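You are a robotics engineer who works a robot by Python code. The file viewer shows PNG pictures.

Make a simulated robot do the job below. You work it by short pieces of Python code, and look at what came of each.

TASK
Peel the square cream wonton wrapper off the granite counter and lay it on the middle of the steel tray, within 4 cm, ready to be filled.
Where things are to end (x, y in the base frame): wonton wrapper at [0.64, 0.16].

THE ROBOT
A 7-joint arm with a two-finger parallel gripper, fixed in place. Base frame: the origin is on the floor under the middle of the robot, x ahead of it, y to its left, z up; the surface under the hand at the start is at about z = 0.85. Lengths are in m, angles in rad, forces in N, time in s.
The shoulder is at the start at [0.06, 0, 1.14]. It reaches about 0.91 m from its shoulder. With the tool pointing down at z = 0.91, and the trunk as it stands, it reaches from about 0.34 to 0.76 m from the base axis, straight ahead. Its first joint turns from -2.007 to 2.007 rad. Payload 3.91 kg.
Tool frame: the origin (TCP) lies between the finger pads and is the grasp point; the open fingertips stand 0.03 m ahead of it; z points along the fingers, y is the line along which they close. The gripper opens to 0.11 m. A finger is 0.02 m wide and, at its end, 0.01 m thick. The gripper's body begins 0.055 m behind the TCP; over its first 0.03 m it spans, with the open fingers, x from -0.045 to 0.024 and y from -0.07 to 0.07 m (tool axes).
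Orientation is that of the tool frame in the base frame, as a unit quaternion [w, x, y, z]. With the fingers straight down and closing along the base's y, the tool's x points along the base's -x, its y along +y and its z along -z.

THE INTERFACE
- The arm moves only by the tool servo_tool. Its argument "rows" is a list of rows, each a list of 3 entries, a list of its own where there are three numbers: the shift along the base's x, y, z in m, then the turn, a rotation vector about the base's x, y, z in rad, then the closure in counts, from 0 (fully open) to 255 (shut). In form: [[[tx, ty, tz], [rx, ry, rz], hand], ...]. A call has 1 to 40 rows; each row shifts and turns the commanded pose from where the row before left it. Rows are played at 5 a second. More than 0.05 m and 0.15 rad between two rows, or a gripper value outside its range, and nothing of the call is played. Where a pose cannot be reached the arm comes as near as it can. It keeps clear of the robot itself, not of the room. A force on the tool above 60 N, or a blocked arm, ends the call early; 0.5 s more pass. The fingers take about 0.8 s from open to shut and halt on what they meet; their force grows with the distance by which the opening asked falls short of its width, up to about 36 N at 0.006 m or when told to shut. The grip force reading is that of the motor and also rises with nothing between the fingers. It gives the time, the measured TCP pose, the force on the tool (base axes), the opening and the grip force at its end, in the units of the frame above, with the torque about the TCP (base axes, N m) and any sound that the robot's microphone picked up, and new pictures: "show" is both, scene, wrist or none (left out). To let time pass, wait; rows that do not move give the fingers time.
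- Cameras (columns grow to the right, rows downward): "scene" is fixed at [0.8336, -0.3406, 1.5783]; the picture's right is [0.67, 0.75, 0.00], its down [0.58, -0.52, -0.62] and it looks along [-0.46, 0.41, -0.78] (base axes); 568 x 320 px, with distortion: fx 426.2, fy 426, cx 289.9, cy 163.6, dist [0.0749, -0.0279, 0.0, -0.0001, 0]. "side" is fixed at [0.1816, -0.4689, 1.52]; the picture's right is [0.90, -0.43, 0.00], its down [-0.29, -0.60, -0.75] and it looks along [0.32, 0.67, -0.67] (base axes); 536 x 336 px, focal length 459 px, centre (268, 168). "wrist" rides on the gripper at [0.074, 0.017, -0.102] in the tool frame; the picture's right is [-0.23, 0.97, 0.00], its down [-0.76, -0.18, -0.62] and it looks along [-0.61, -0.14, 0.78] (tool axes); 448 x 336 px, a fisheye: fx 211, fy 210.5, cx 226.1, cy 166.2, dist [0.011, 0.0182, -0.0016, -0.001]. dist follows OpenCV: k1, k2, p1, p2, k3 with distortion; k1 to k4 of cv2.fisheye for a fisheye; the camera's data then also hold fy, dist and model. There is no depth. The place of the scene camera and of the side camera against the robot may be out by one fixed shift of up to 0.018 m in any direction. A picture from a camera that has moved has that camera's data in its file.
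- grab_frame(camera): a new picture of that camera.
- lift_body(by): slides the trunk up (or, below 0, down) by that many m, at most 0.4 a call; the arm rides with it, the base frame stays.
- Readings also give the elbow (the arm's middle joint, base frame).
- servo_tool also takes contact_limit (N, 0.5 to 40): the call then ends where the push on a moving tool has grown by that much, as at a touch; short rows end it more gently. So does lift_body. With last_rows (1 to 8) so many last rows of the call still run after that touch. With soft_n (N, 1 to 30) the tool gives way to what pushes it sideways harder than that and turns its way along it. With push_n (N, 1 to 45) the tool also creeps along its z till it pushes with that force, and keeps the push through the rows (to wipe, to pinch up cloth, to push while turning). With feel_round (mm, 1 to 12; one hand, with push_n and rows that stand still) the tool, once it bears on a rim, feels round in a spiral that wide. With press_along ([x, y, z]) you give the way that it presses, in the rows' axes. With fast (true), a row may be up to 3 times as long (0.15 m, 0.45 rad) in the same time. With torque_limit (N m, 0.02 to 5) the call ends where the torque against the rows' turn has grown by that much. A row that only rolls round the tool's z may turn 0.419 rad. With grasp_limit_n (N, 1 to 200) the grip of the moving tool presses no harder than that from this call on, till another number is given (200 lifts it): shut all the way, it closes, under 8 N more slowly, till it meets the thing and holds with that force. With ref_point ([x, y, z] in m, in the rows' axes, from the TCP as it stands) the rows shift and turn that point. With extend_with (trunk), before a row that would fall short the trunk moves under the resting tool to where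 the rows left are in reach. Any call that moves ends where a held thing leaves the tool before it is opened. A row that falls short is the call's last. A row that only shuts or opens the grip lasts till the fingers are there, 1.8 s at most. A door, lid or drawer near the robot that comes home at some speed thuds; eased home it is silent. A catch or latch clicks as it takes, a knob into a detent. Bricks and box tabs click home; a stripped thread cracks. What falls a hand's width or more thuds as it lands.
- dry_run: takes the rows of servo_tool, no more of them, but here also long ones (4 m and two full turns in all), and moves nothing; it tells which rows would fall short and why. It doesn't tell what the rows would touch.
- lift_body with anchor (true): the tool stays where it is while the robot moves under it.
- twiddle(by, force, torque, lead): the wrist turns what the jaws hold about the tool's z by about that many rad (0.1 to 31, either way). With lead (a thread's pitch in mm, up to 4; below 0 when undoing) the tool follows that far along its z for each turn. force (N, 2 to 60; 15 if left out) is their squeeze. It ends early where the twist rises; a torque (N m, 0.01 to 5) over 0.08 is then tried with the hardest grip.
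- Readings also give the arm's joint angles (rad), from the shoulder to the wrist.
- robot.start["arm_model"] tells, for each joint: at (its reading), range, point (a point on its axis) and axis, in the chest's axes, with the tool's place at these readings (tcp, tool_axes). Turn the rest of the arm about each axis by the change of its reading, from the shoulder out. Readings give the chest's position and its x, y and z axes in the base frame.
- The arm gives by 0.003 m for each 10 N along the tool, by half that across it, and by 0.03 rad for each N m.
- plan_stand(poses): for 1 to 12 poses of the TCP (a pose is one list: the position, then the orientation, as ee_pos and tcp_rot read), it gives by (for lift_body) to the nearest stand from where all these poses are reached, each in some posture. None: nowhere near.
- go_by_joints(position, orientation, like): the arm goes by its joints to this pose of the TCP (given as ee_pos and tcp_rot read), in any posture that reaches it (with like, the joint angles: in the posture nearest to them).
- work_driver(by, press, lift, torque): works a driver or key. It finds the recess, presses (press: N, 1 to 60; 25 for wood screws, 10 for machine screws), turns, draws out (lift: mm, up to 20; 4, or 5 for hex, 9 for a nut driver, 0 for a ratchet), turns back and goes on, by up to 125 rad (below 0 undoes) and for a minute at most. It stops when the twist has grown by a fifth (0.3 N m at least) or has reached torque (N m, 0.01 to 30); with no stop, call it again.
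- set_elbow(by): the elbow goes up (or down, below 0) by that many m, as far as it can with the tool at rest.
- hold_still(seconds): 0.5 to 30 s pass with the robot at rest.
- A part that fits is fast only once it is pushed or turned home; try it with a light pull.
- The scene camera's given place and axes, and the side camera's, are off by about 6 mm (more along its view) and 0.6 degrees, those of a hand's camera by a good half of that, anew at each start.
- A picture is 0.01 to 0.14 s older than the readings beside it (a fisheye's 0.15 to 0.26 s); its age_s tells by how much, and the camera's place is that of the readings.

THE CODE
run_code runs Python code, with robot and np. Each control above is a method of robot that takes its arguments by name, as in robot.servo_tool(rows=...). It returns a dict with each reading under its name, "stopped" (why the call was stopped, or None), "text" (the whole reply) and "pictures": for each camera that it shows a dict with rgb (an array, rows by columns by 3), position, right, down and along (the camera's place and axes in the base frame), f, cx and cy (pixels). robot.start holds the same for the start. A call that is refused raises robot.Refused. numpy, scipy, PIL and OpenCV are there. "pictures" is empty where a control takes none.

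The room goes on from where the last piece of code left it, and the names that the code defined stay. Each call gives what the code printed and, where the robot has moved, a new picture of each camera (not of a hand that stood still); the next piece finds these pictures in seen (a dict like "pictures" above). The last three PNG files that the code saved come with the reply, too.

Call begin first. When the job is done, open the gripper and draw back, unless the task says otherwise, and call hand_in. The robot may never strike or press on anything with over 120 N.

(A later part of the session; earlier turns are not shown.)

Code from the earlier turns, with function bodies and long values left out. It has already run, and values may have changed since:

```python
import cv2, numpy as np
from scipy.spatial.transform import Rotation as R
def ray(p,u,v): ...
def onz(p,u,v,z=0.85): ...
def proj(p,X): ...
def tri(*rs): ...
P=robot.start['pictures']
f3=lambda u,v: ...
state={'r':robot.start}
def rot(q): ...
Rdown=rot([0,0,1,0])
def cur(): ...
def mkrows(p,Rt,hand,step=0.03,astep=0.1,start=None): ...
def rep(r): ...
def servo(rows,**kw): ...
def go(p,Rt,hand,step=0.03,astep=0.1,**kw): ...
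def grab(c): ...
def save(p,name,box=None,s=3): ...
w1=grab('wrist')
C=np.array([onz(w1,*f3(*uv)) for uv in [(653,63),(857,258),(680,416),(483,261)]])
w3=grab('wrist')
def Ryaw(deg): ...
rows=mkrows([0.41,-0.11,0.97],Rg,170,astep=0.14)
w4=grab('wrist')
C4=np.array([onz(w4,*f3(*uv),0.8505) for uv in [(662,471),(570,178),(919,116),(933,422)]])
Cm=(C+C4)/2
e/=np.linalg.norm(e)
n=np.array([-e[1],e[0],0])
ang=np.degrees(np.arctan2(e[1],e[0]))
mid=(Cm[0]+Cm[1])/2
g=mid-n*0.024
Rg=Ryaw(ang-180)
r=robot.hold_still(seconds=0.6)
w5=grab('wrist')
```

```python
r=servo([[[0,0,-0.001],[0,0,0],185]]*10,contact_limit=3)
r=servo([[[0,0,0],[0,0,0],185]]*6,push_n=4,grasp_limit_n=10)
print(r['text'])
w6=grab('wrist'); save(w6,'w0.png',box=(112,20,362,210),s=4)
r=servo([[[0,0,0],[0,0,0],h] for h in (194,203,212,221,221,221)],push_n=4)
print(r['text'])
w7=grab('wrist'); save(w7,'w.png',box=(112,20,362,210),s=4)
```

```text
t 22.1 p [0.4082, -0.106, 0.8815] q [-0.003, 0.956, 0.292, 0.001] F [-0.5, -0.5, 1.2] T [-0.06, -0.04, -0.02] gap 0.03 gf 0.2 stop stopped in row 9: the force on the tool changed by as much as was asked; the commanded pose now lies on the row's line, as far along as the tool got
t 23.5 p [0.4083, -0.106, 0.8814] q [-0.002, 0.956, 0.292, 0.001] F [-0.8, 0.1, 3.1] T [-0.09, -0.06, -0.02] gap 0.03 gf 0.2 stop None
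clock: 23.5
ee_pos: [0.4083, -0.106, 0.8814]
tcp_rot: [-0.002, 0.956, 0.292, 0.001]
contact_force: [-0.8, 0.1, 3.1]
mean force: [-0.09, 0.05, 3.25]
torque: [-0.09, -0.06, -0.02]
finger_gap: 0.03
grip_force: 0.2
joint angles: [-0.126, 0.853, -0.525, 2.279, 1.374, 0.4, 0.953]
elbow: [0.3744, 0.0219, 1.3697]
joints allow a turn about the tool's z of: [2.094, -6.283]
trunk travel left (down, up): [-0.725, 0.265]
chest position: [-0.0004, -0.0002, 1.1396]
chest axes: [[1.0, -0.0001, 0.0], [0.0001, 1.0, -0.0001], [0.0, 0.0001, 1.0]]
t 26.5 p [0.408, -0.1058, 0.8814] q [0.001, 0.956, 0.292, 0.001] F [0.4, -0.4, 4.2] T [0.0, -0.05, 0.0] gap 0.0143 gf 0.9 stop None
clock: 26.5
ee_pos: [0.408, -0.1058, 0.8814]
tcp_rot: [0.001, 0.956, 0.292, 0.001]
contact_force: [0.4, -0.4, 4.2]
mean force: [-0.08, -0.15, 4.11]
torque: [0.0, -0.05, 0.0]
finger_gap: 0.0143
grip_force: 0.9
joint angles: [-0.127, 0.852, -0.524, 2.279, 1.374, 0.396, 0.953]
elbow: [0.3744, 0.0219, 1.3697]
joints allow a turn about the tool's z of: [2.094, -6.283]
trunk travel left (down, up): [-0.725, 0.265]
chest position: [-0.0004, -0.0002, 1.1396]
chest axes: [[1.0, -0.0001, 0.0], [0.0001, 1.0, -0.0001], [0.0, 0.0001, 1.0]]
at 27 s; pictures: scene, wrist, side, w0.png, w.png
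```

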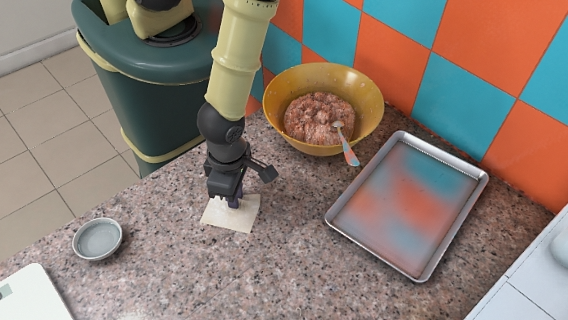

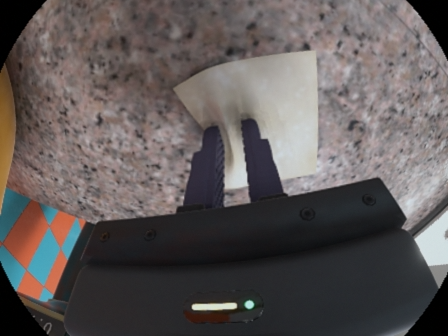

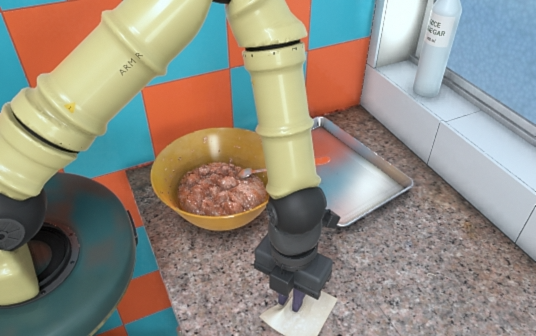

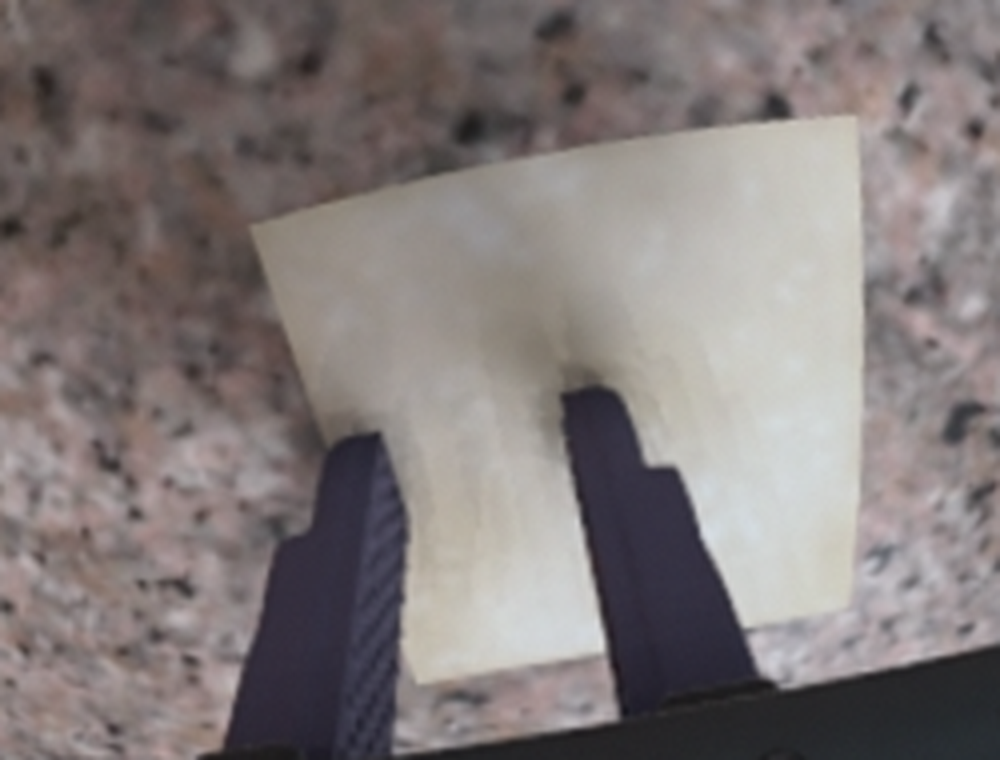

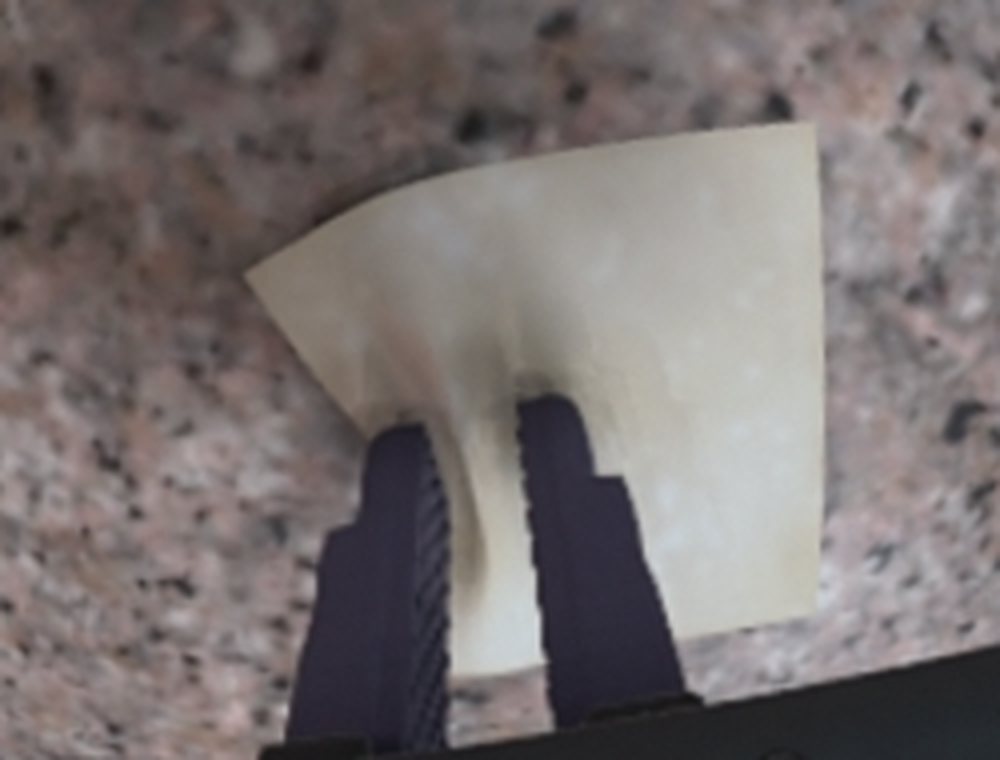

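```python
r=servo([[[0,0,0],[0,0,0],h] for h in (230,238,246,246,246)],push_n=3)
w8=grab('wrist'); save(w8,'w.png',box=(112,20,362,210),s=4)
```

```text
t 28.7 p [0.4076, -0.1053, 0.8806] q [-0.002, 0.957, 0.291, 0.0] F [-0.4, 1.0, 3.9] T [-0.03, 0.01, 0.02] gap 0.0045 gf 0.1 stop None
at 29 s; pictures: scene, wrist, side, w.png
```

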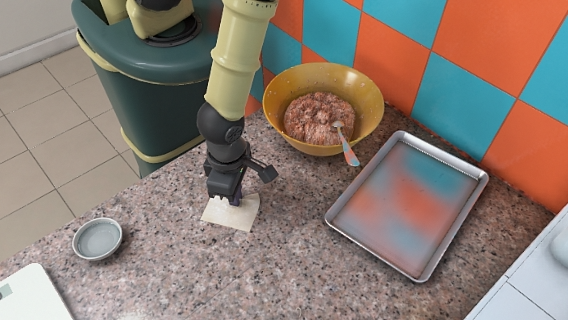

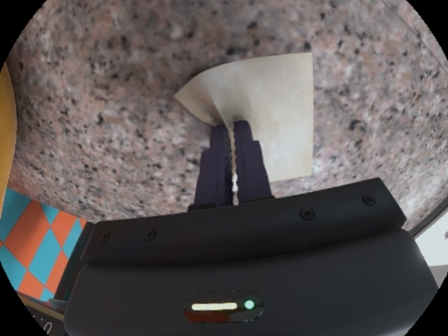

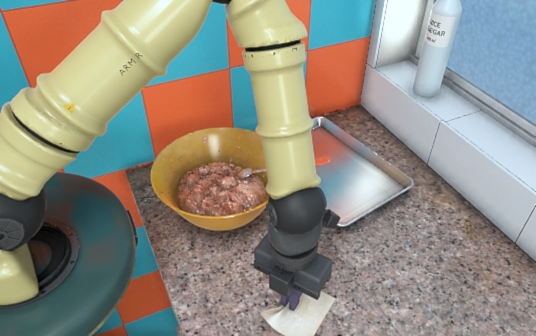

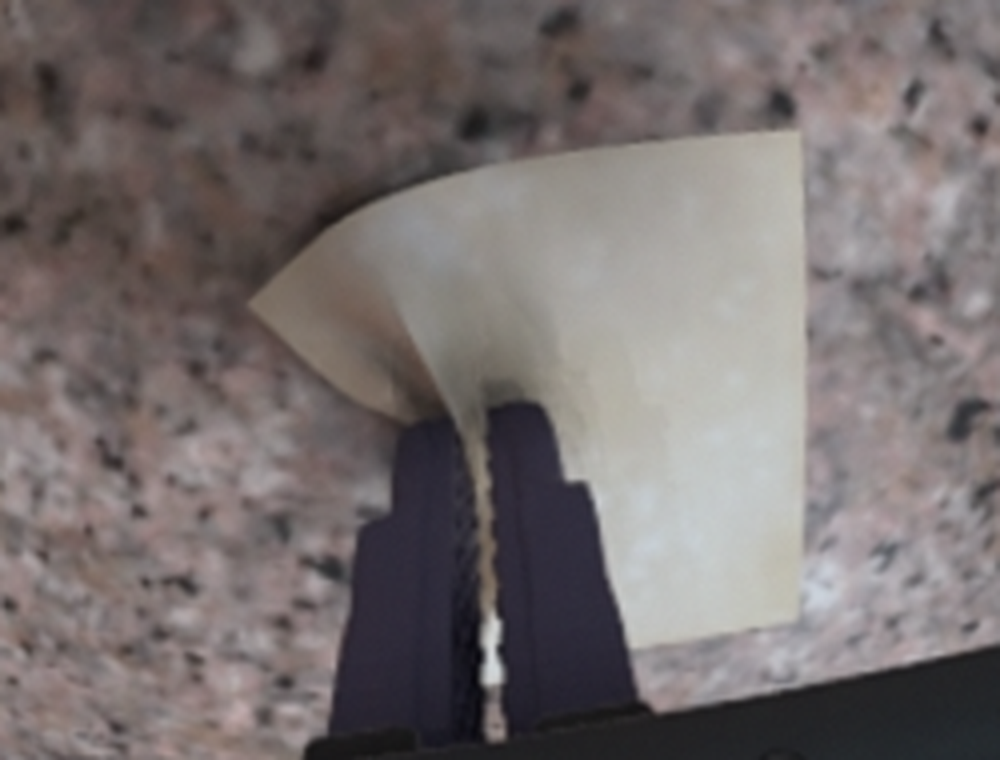

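```python
r=servo([[[0,0,0],[0,0,0],254]]*4,grasp_limit_n=6)
H=254
d=-n*0.0005+np.array([0,0,0.002])
r=servo([[list(map(float,d)),[0,0,0],H]]*10)
robot.hold_still(seconds=0.5)
w9=grab('wrist'); save(w9,'w.png',box=(112,20,362,210),s=4)
save(grab('side'),'s.png',box=(230,236,380,336),s=6)
save(grab('scene'),'c.png',box=(160,150,310,250),s=6)
```

```text
t 29.9 p [0.4076, -0.1053, 0.8806] q [-0.001, 0.957, 0.291, 0.001] F [0.7, 1.0, 4.3] T [0.0, 0.02, -0.01] gap 0.0026 gf 8.5 stop None
t 32.2 p [0.4111, -0.1098, 0.8998] q [-0.002, 0.957, 0.291, 0.0] F [-0.6, 0.8, -0.2] T [0.04, -0.04, -0.01] gap 0.0026 gf 8.6 stop None
at 33 s; pictures: scene, wrist, side, w.png, s.png, c.png
```

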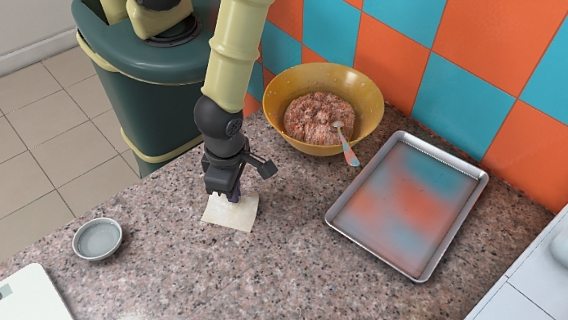

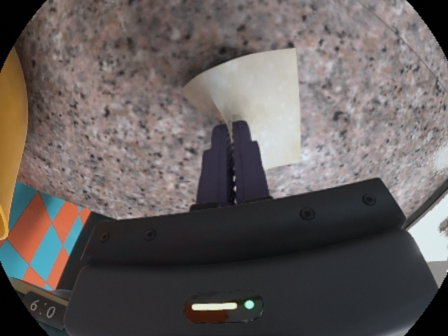

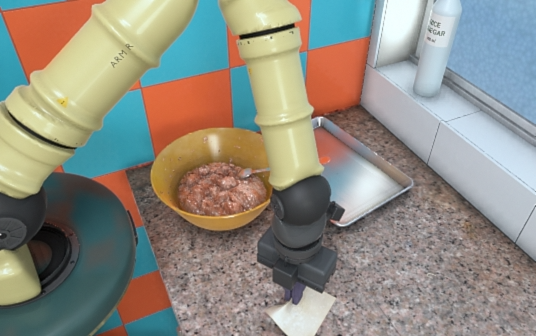

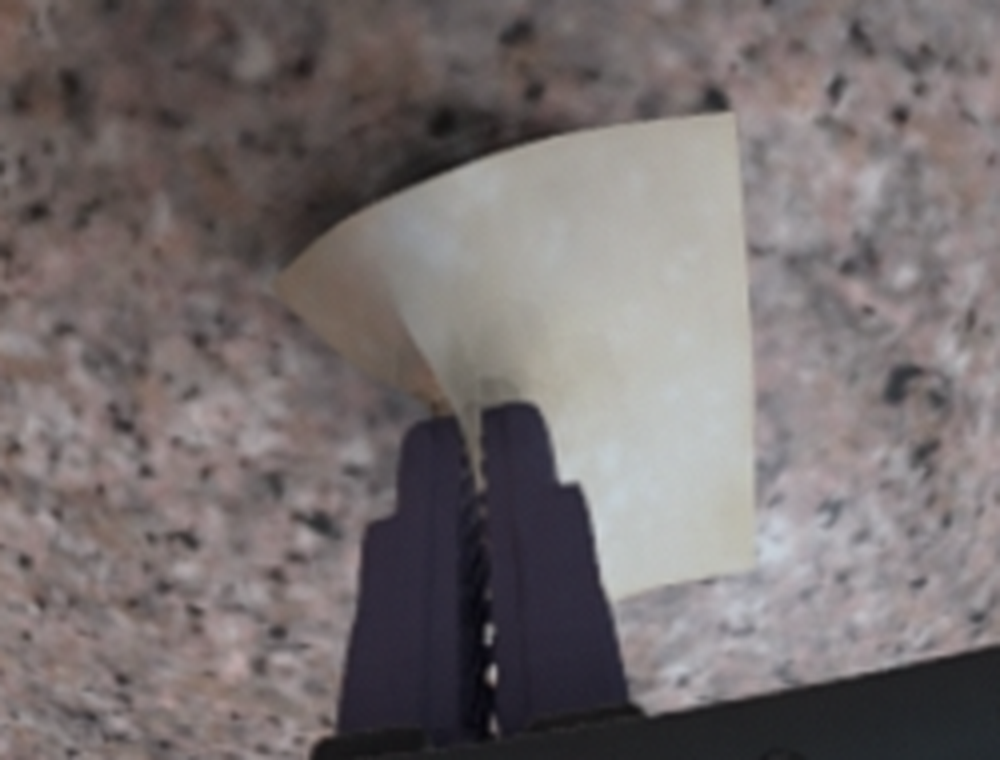

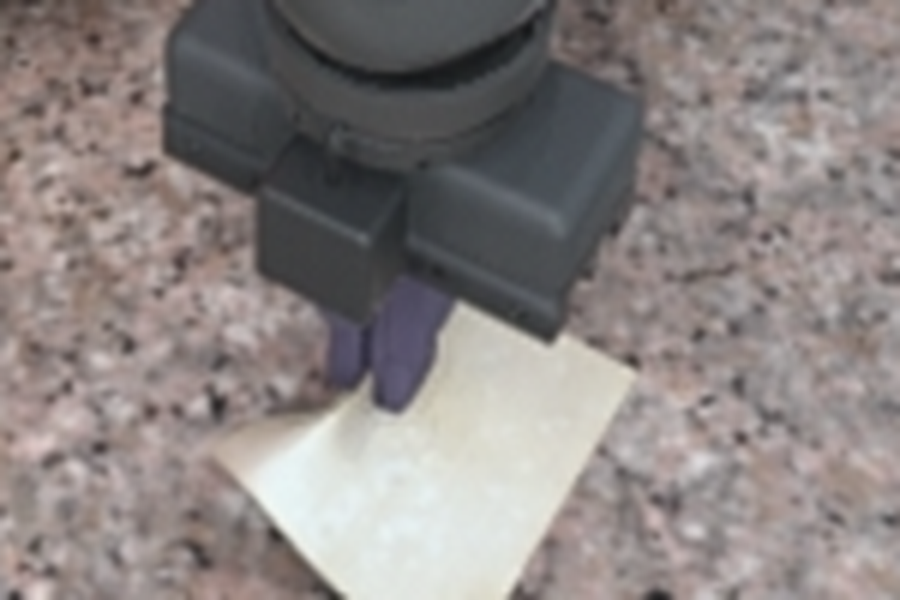

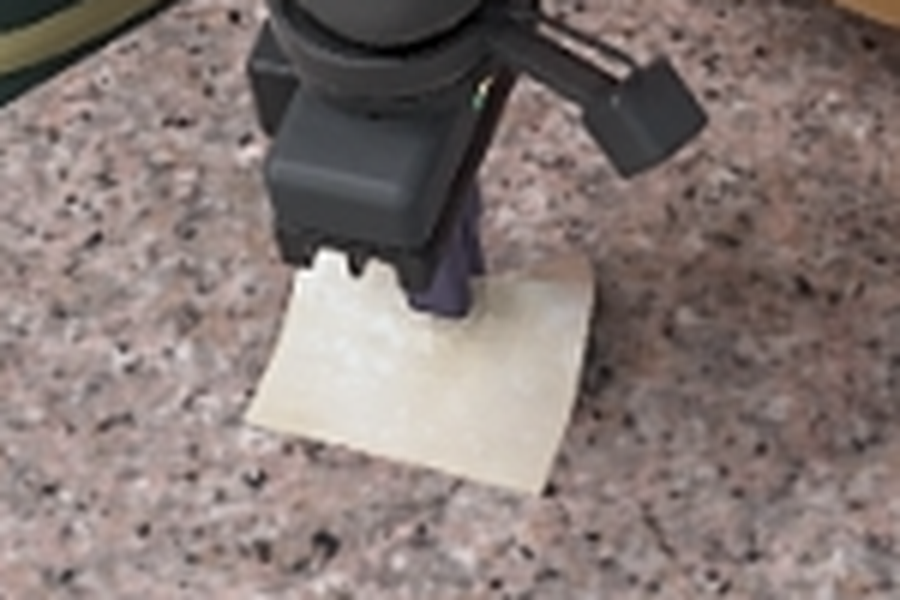

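```python
d=-n*0.0012+np.array([0,0,0.004])
r=servo([[list(map(float,d)),[0,0,0],H]]*22)
r=robot.hold_still(seconds=0.5); state['r']=r
w9=grab('wrist'); save(w9,'w.png',box=(112,20,362,210),s=4)
save(grab('side'),'s.png',box=(230,206,380,336),s=6)
save(grab('scene'),'c.png',box=(160,130,310,250),s=6)
```

```text
t 37.6 p [0.426, -0.1311, 0.9898] q [-0.002, 0.957, 0.291, 0.0] F [-0.4, 0.0, -0.1] T [-0.01, -0.07, -0.01] gap 0.0026 gf 8.3 stop None
at 38 s; pictures: scene, wrist, side, w.png, s.png, c.png
```

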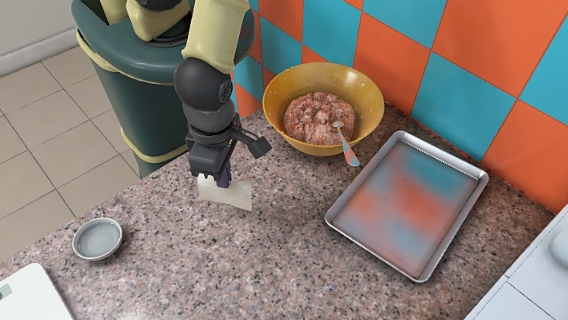

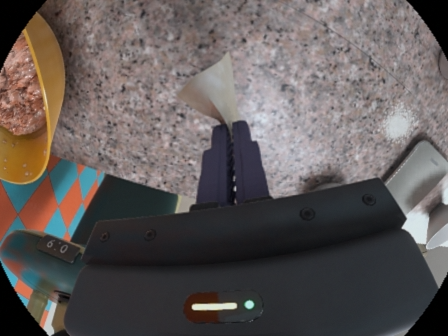

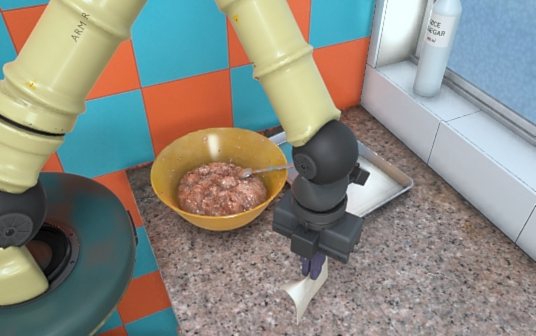

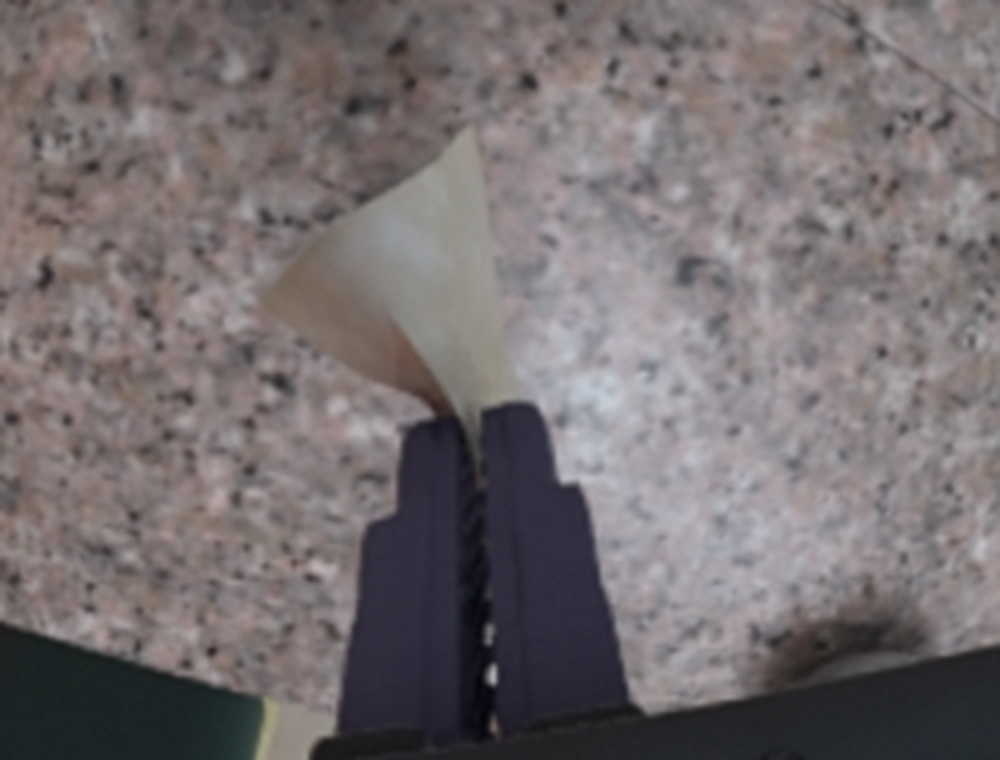

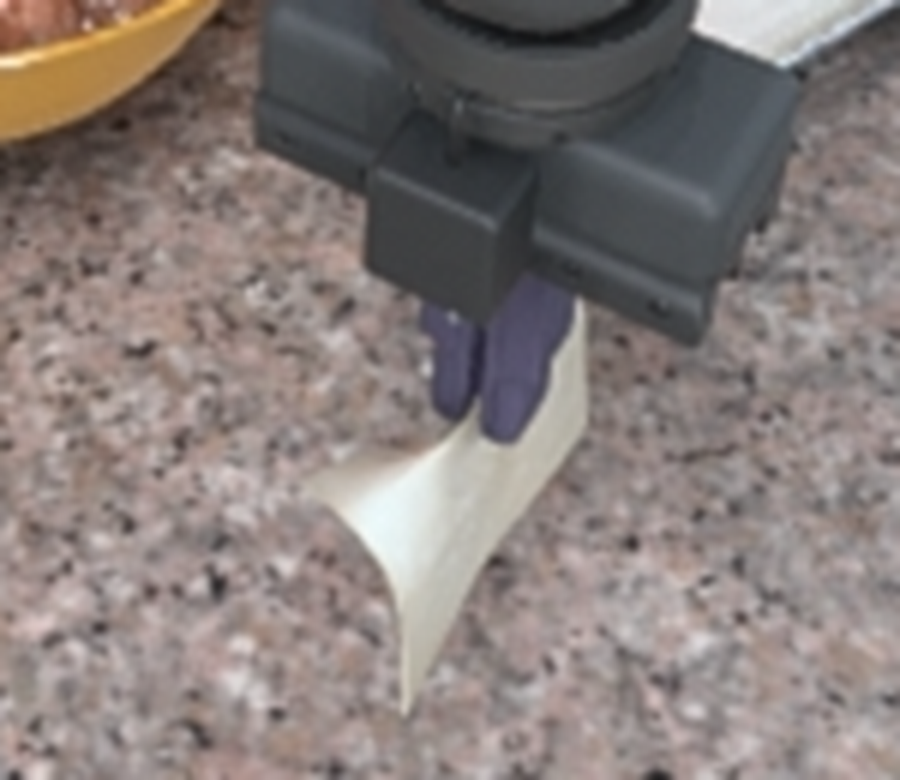

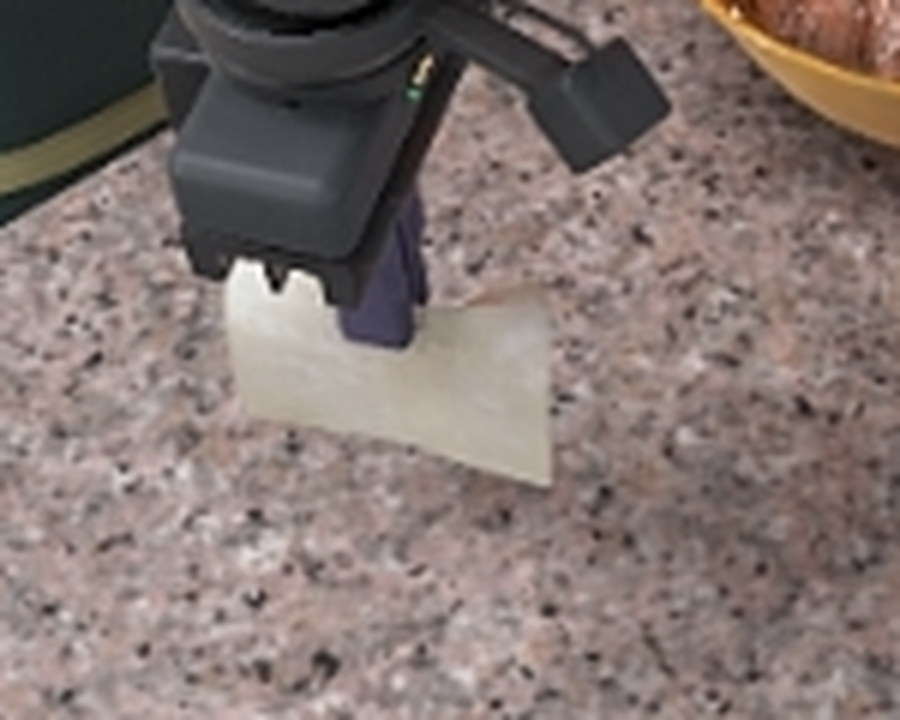

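```python
Rp=Ryaw(11-180); nt=np.array([-np.sin(np.radians(11)),np.cos(np.radians(11)),0])
tgt=np.array([0.64,0.16,0])
pA=np.array([0.66,-0.08,1.01]); pB=tgt-nt*0.045+np.array([0,0,1.0])
rows=mkrows(pA,Rp,H,step=0.015)+mkrows(pB,Rp,H,step=0.015,start=(pA,Rp))
pC=tgt+nt*0.025+np.array([0,0,0.882])
print(len(rows),robot.dry_run(rows=rows+mkrows(pC,Rp,H,step=0.05,start=(pB,Rp)))['text'])
r=servo(rows)
r=robot.hold_still(seconds=1); state['r']=r; print(r['text'])
w10=grab('wrist'); save(w10,'w.png')
save(grab('side'),'s.png',box=(230,60,430,240),s=5)
save(grab('scene'),'c.png',box=(300,100,520,300),s=5)
```

```text
31 every row is in reach
t 45.4 p [0.6495, 0.1169, 0.9993] q [-0.002, 0.995, 0.098, 0.001] F [-0.9, -0.4, 0.5] T [0.01, -0.03, 0.01] gap 0.0026 gf 8.0 stop None
clock: 46.5
ee_pos: [0.6506, 0.1169, 0.9975]
tcp_rot: [-0.002, 0.995, 0.098, 0.001]
contact_force: [0.2, -0.4, 0.6]
mean force: [-0.04, -0.2, -0.08]
torque: [0.0, 0.02, 0.01]
finger_gap: 0.0026
grip_force: 8.6
joint angles: [-0.653, 1.089, -0.942, 1.302, 0.888, 1.183, 2.594]
elbow: [0.3599, 0.1899, 1.2992]
trunk travel left (down, up): [-0.725, 0.265]
chest position: [0.0022, -0.0007, 1.1389]
chest axes: [[1.0, -0.001, -0.0009], [0.001, 1.0, -0.0001], [0.0009, 0.0001, 1.0]]
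at 47 s; pictures: scene, wrist, side, w.png, s.png, c.png
```

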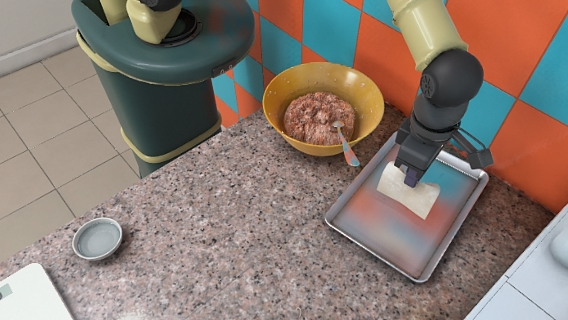

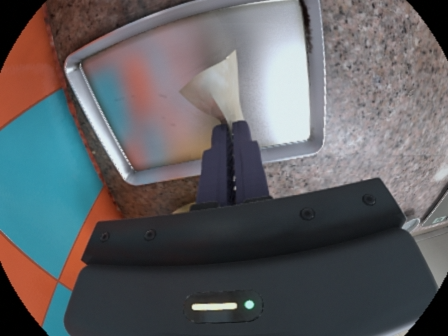

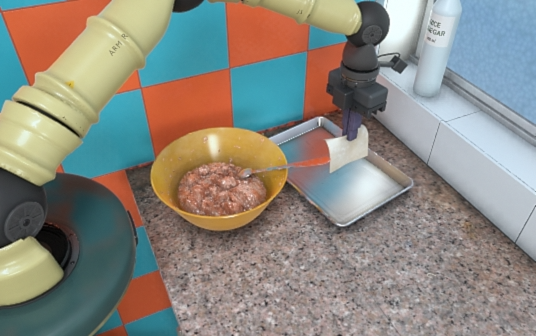

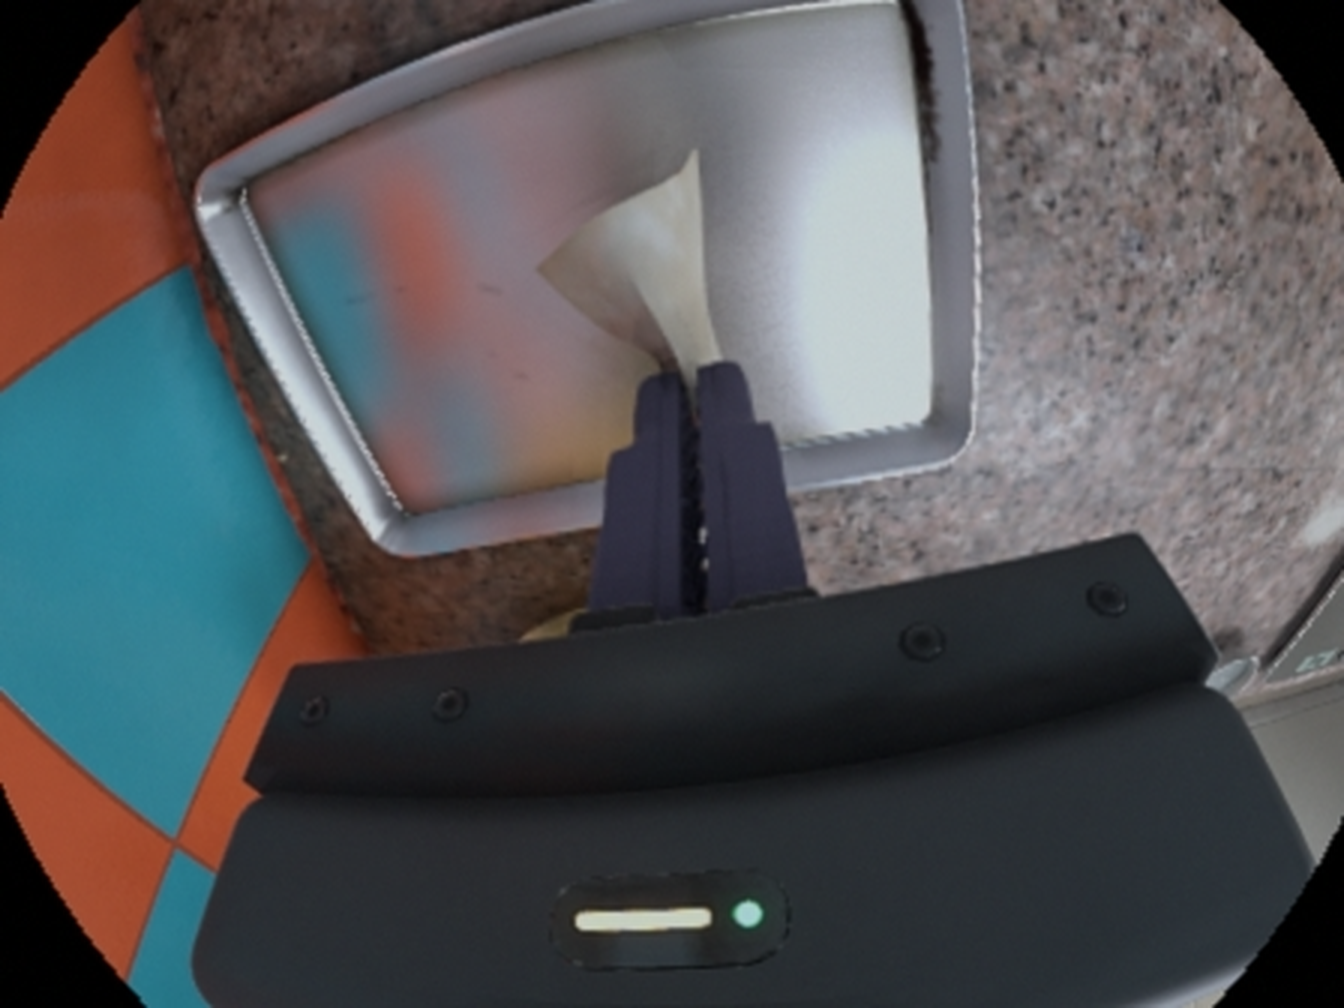

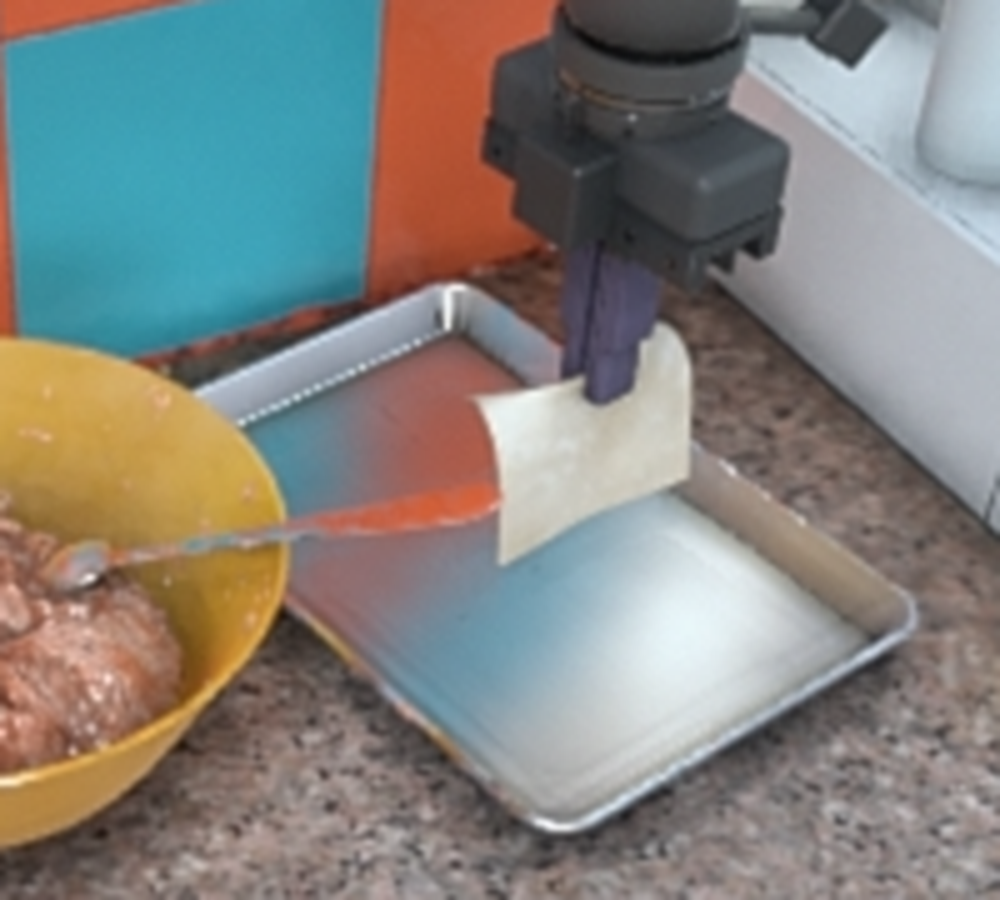

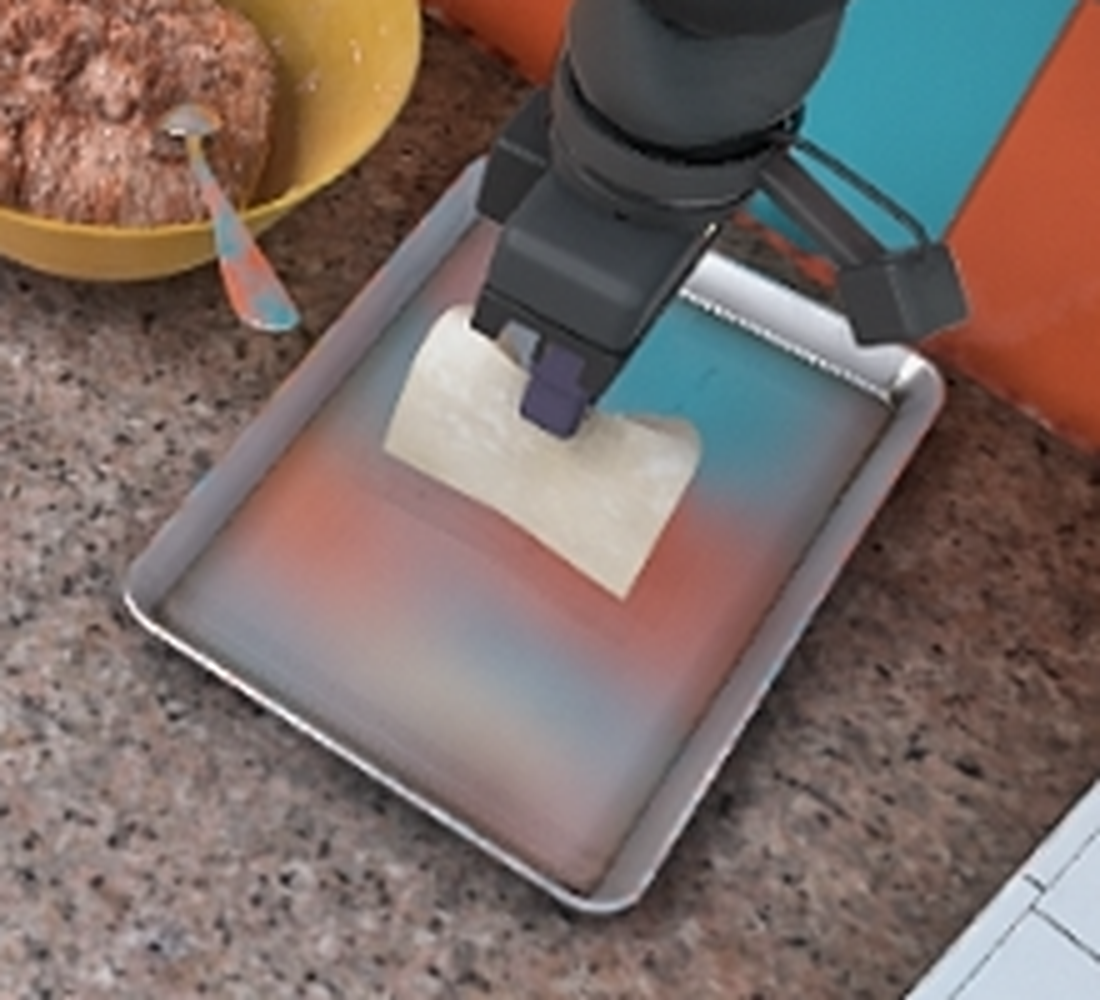

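```python
def S(s,z): return tgt+nt*s+np.array([0,0,z])
p1=S(-0.05,0.953); p2=S(-0.03,0.935); p3=S(-0.005,0.915)
rows=mkrows(p1,Rp,H,step=0.008)+mkrows(p2,Rp,H,step=0.005,start=(p1,Rp))+mkrows(p3,Rp,H,step=0.005,start=(p2,Rp))
r=servo(rows)
r=robot.hold_still(seconds=0.5); state['r']=r; rep(r)
w10=grab('wrist'); save(w10,'w.png',box=(112,20,362,210),s=4)
save(grab('side'),'s.png',box=(230,60,430,240),s=5)
save(grab('scene'),'c.png',box=(300,100,520,300),s=5)
```

```text
t 51.5 p [0.6388, 0.1544, 0.9161] q [0.0, 0.996, 0.093, -0.001] F [-0.4, -0.6, -0.2] T [-0.01, -0.03, 0.02] gap 0.0026 gf 8.6 stop None
t 52.0 p [0.6388, 0.1539, 0.9162] q [0.0, 0.996, 0.093, -0.001] F [-0.1, -0.3, -0.9] T [0.01, 0.04, 0.01] gap 0.0026 gf 8.3 stop None
at 52 s; pictures: scene, wrist, side, w.png, s.png, c.png
```

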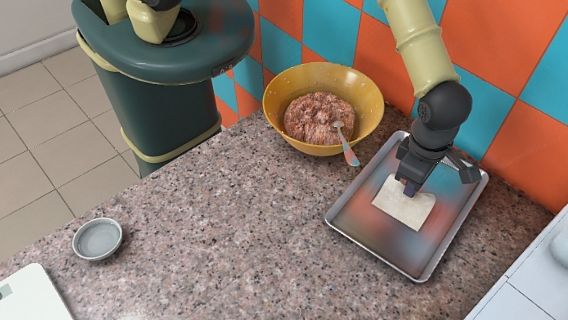

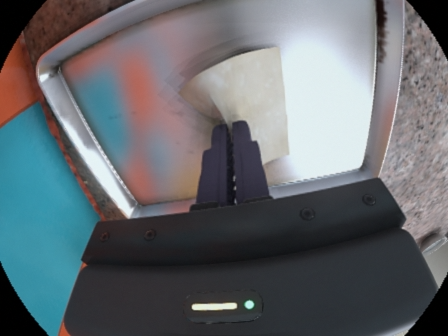

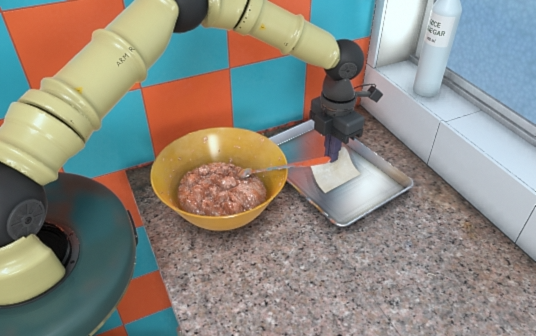

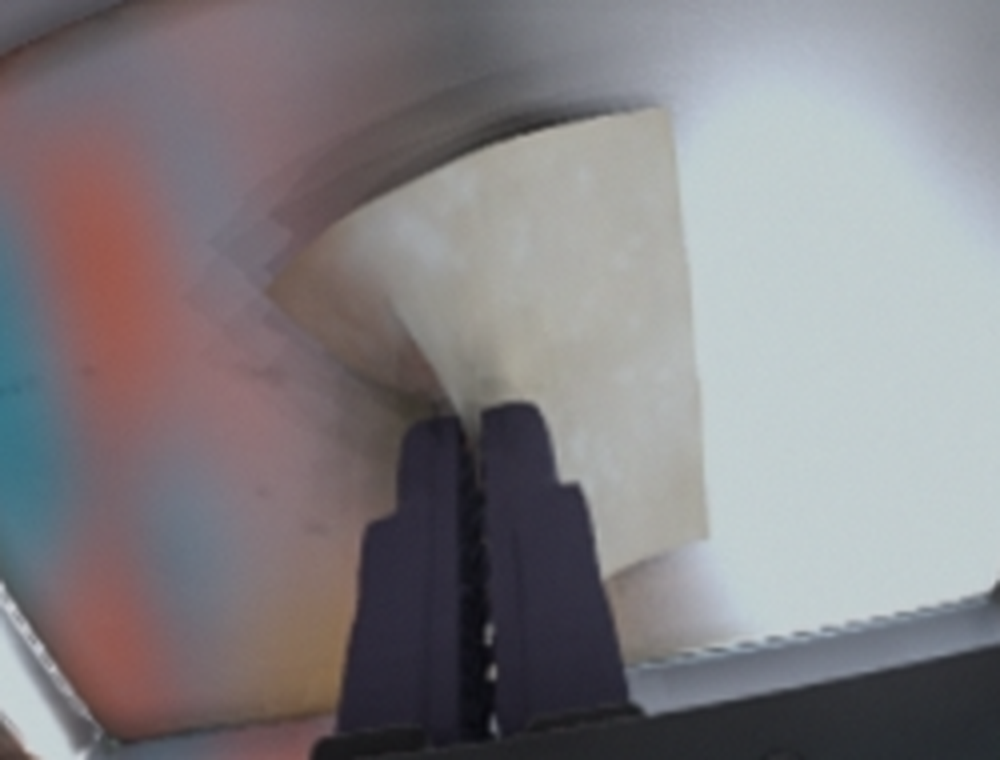

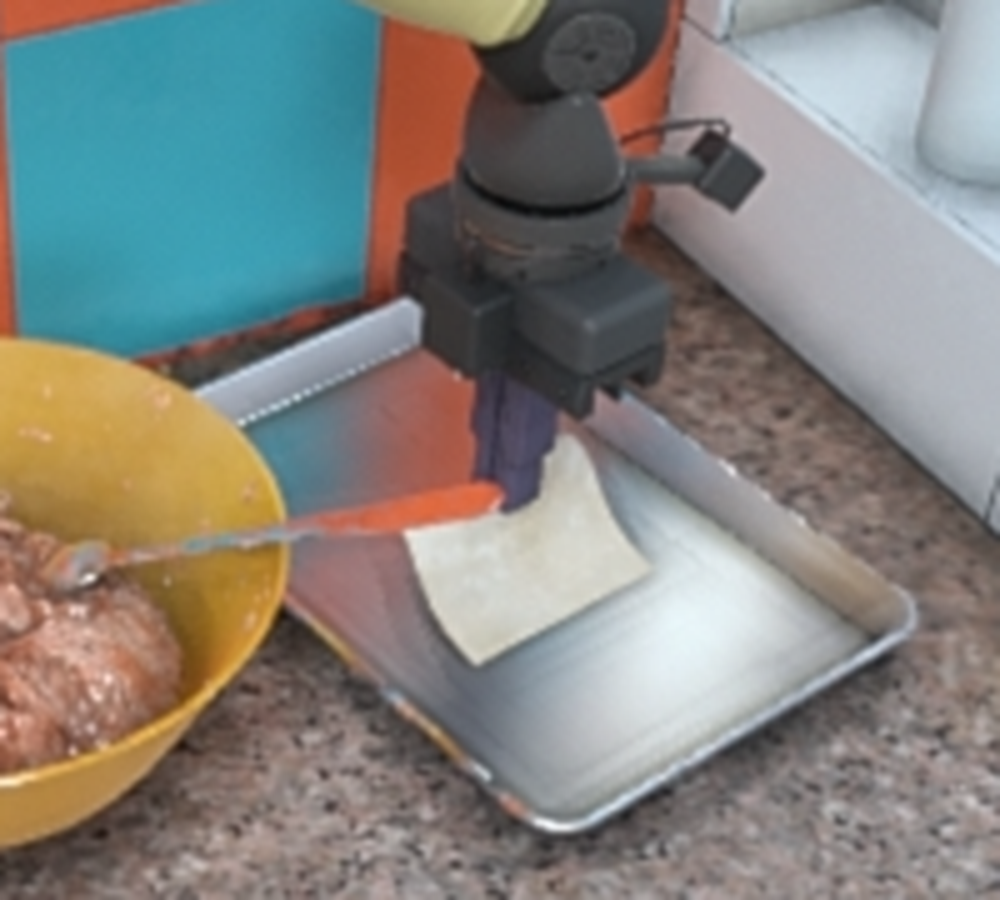

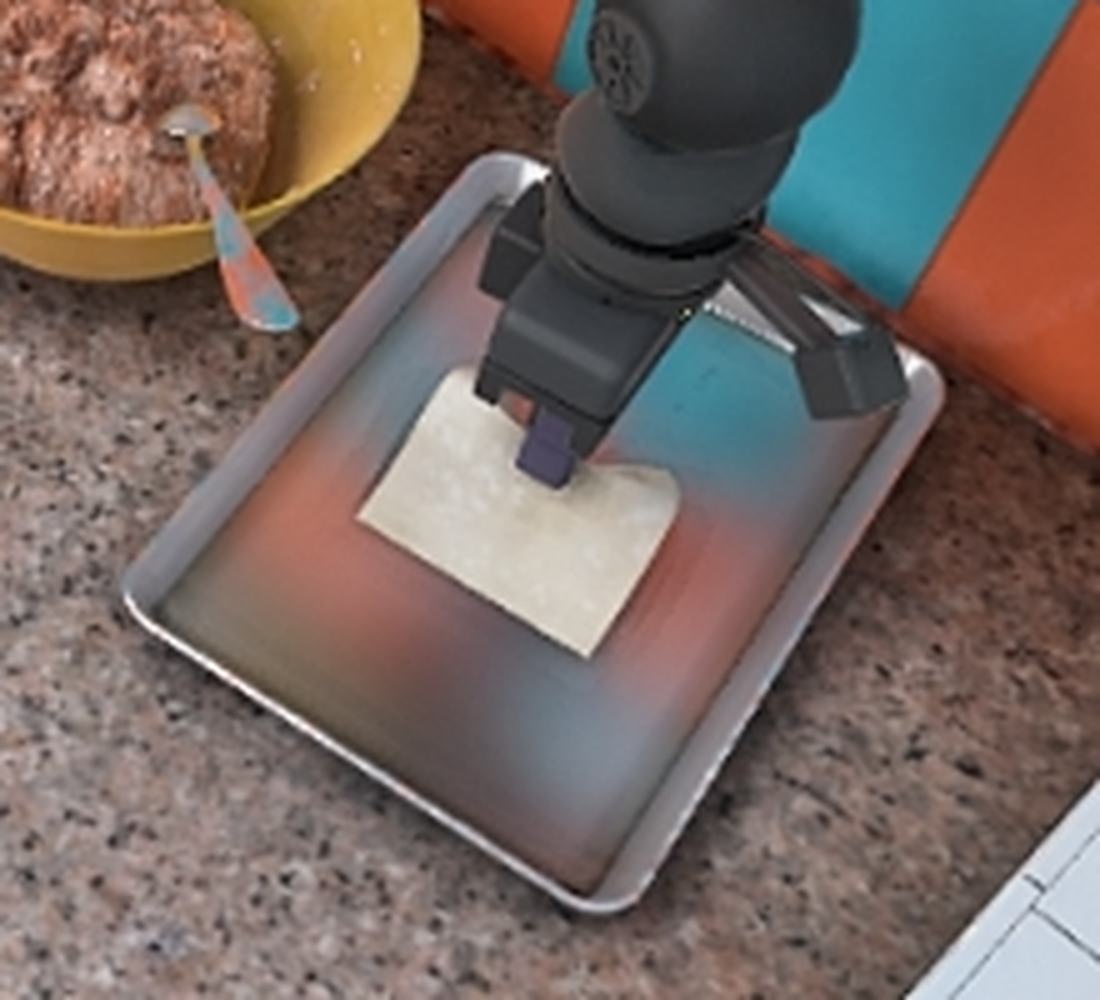

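```python
p4=S(0.024,0.899); p5=S(0.018,0.888)
rows=mkrows(p4,Rp,H,step=0.004)+mkrows(p5,Rp,H,step=0.002,start=(p4,Rp))
r=servo(rows,contact_limit=4)
r=robot.hold_still(seconds=0.5); state['r']=r; rep(r)
w10=grab('wrist'); save(w10,'w.png',box=(112,20,362,210),s=4)
save(grab('scene'),'c.png',box=(300,100,520,300),s=5)
```

```text
t 55.7 p [0.6373, 0.1774, 0.8872] q [-0.001, 0.995, 0.096, -0.001] F [-1.1, -0.4, 0.6] T [-0.02, 0.0, 0.03] gap 0.0026 gf 8.4 stop None
t 56.2 p [0.6372, 0.1761, 0.8889] q [-0.001, 0.995, 0.095, -0.001] F [0.2, 0.1, -0.4] T [0.02, 0.01, -0.01] gap 0.0026 gf 8.5 stop None
at 56 s; pictures: scene, wrist, side, w.png, c.png
```

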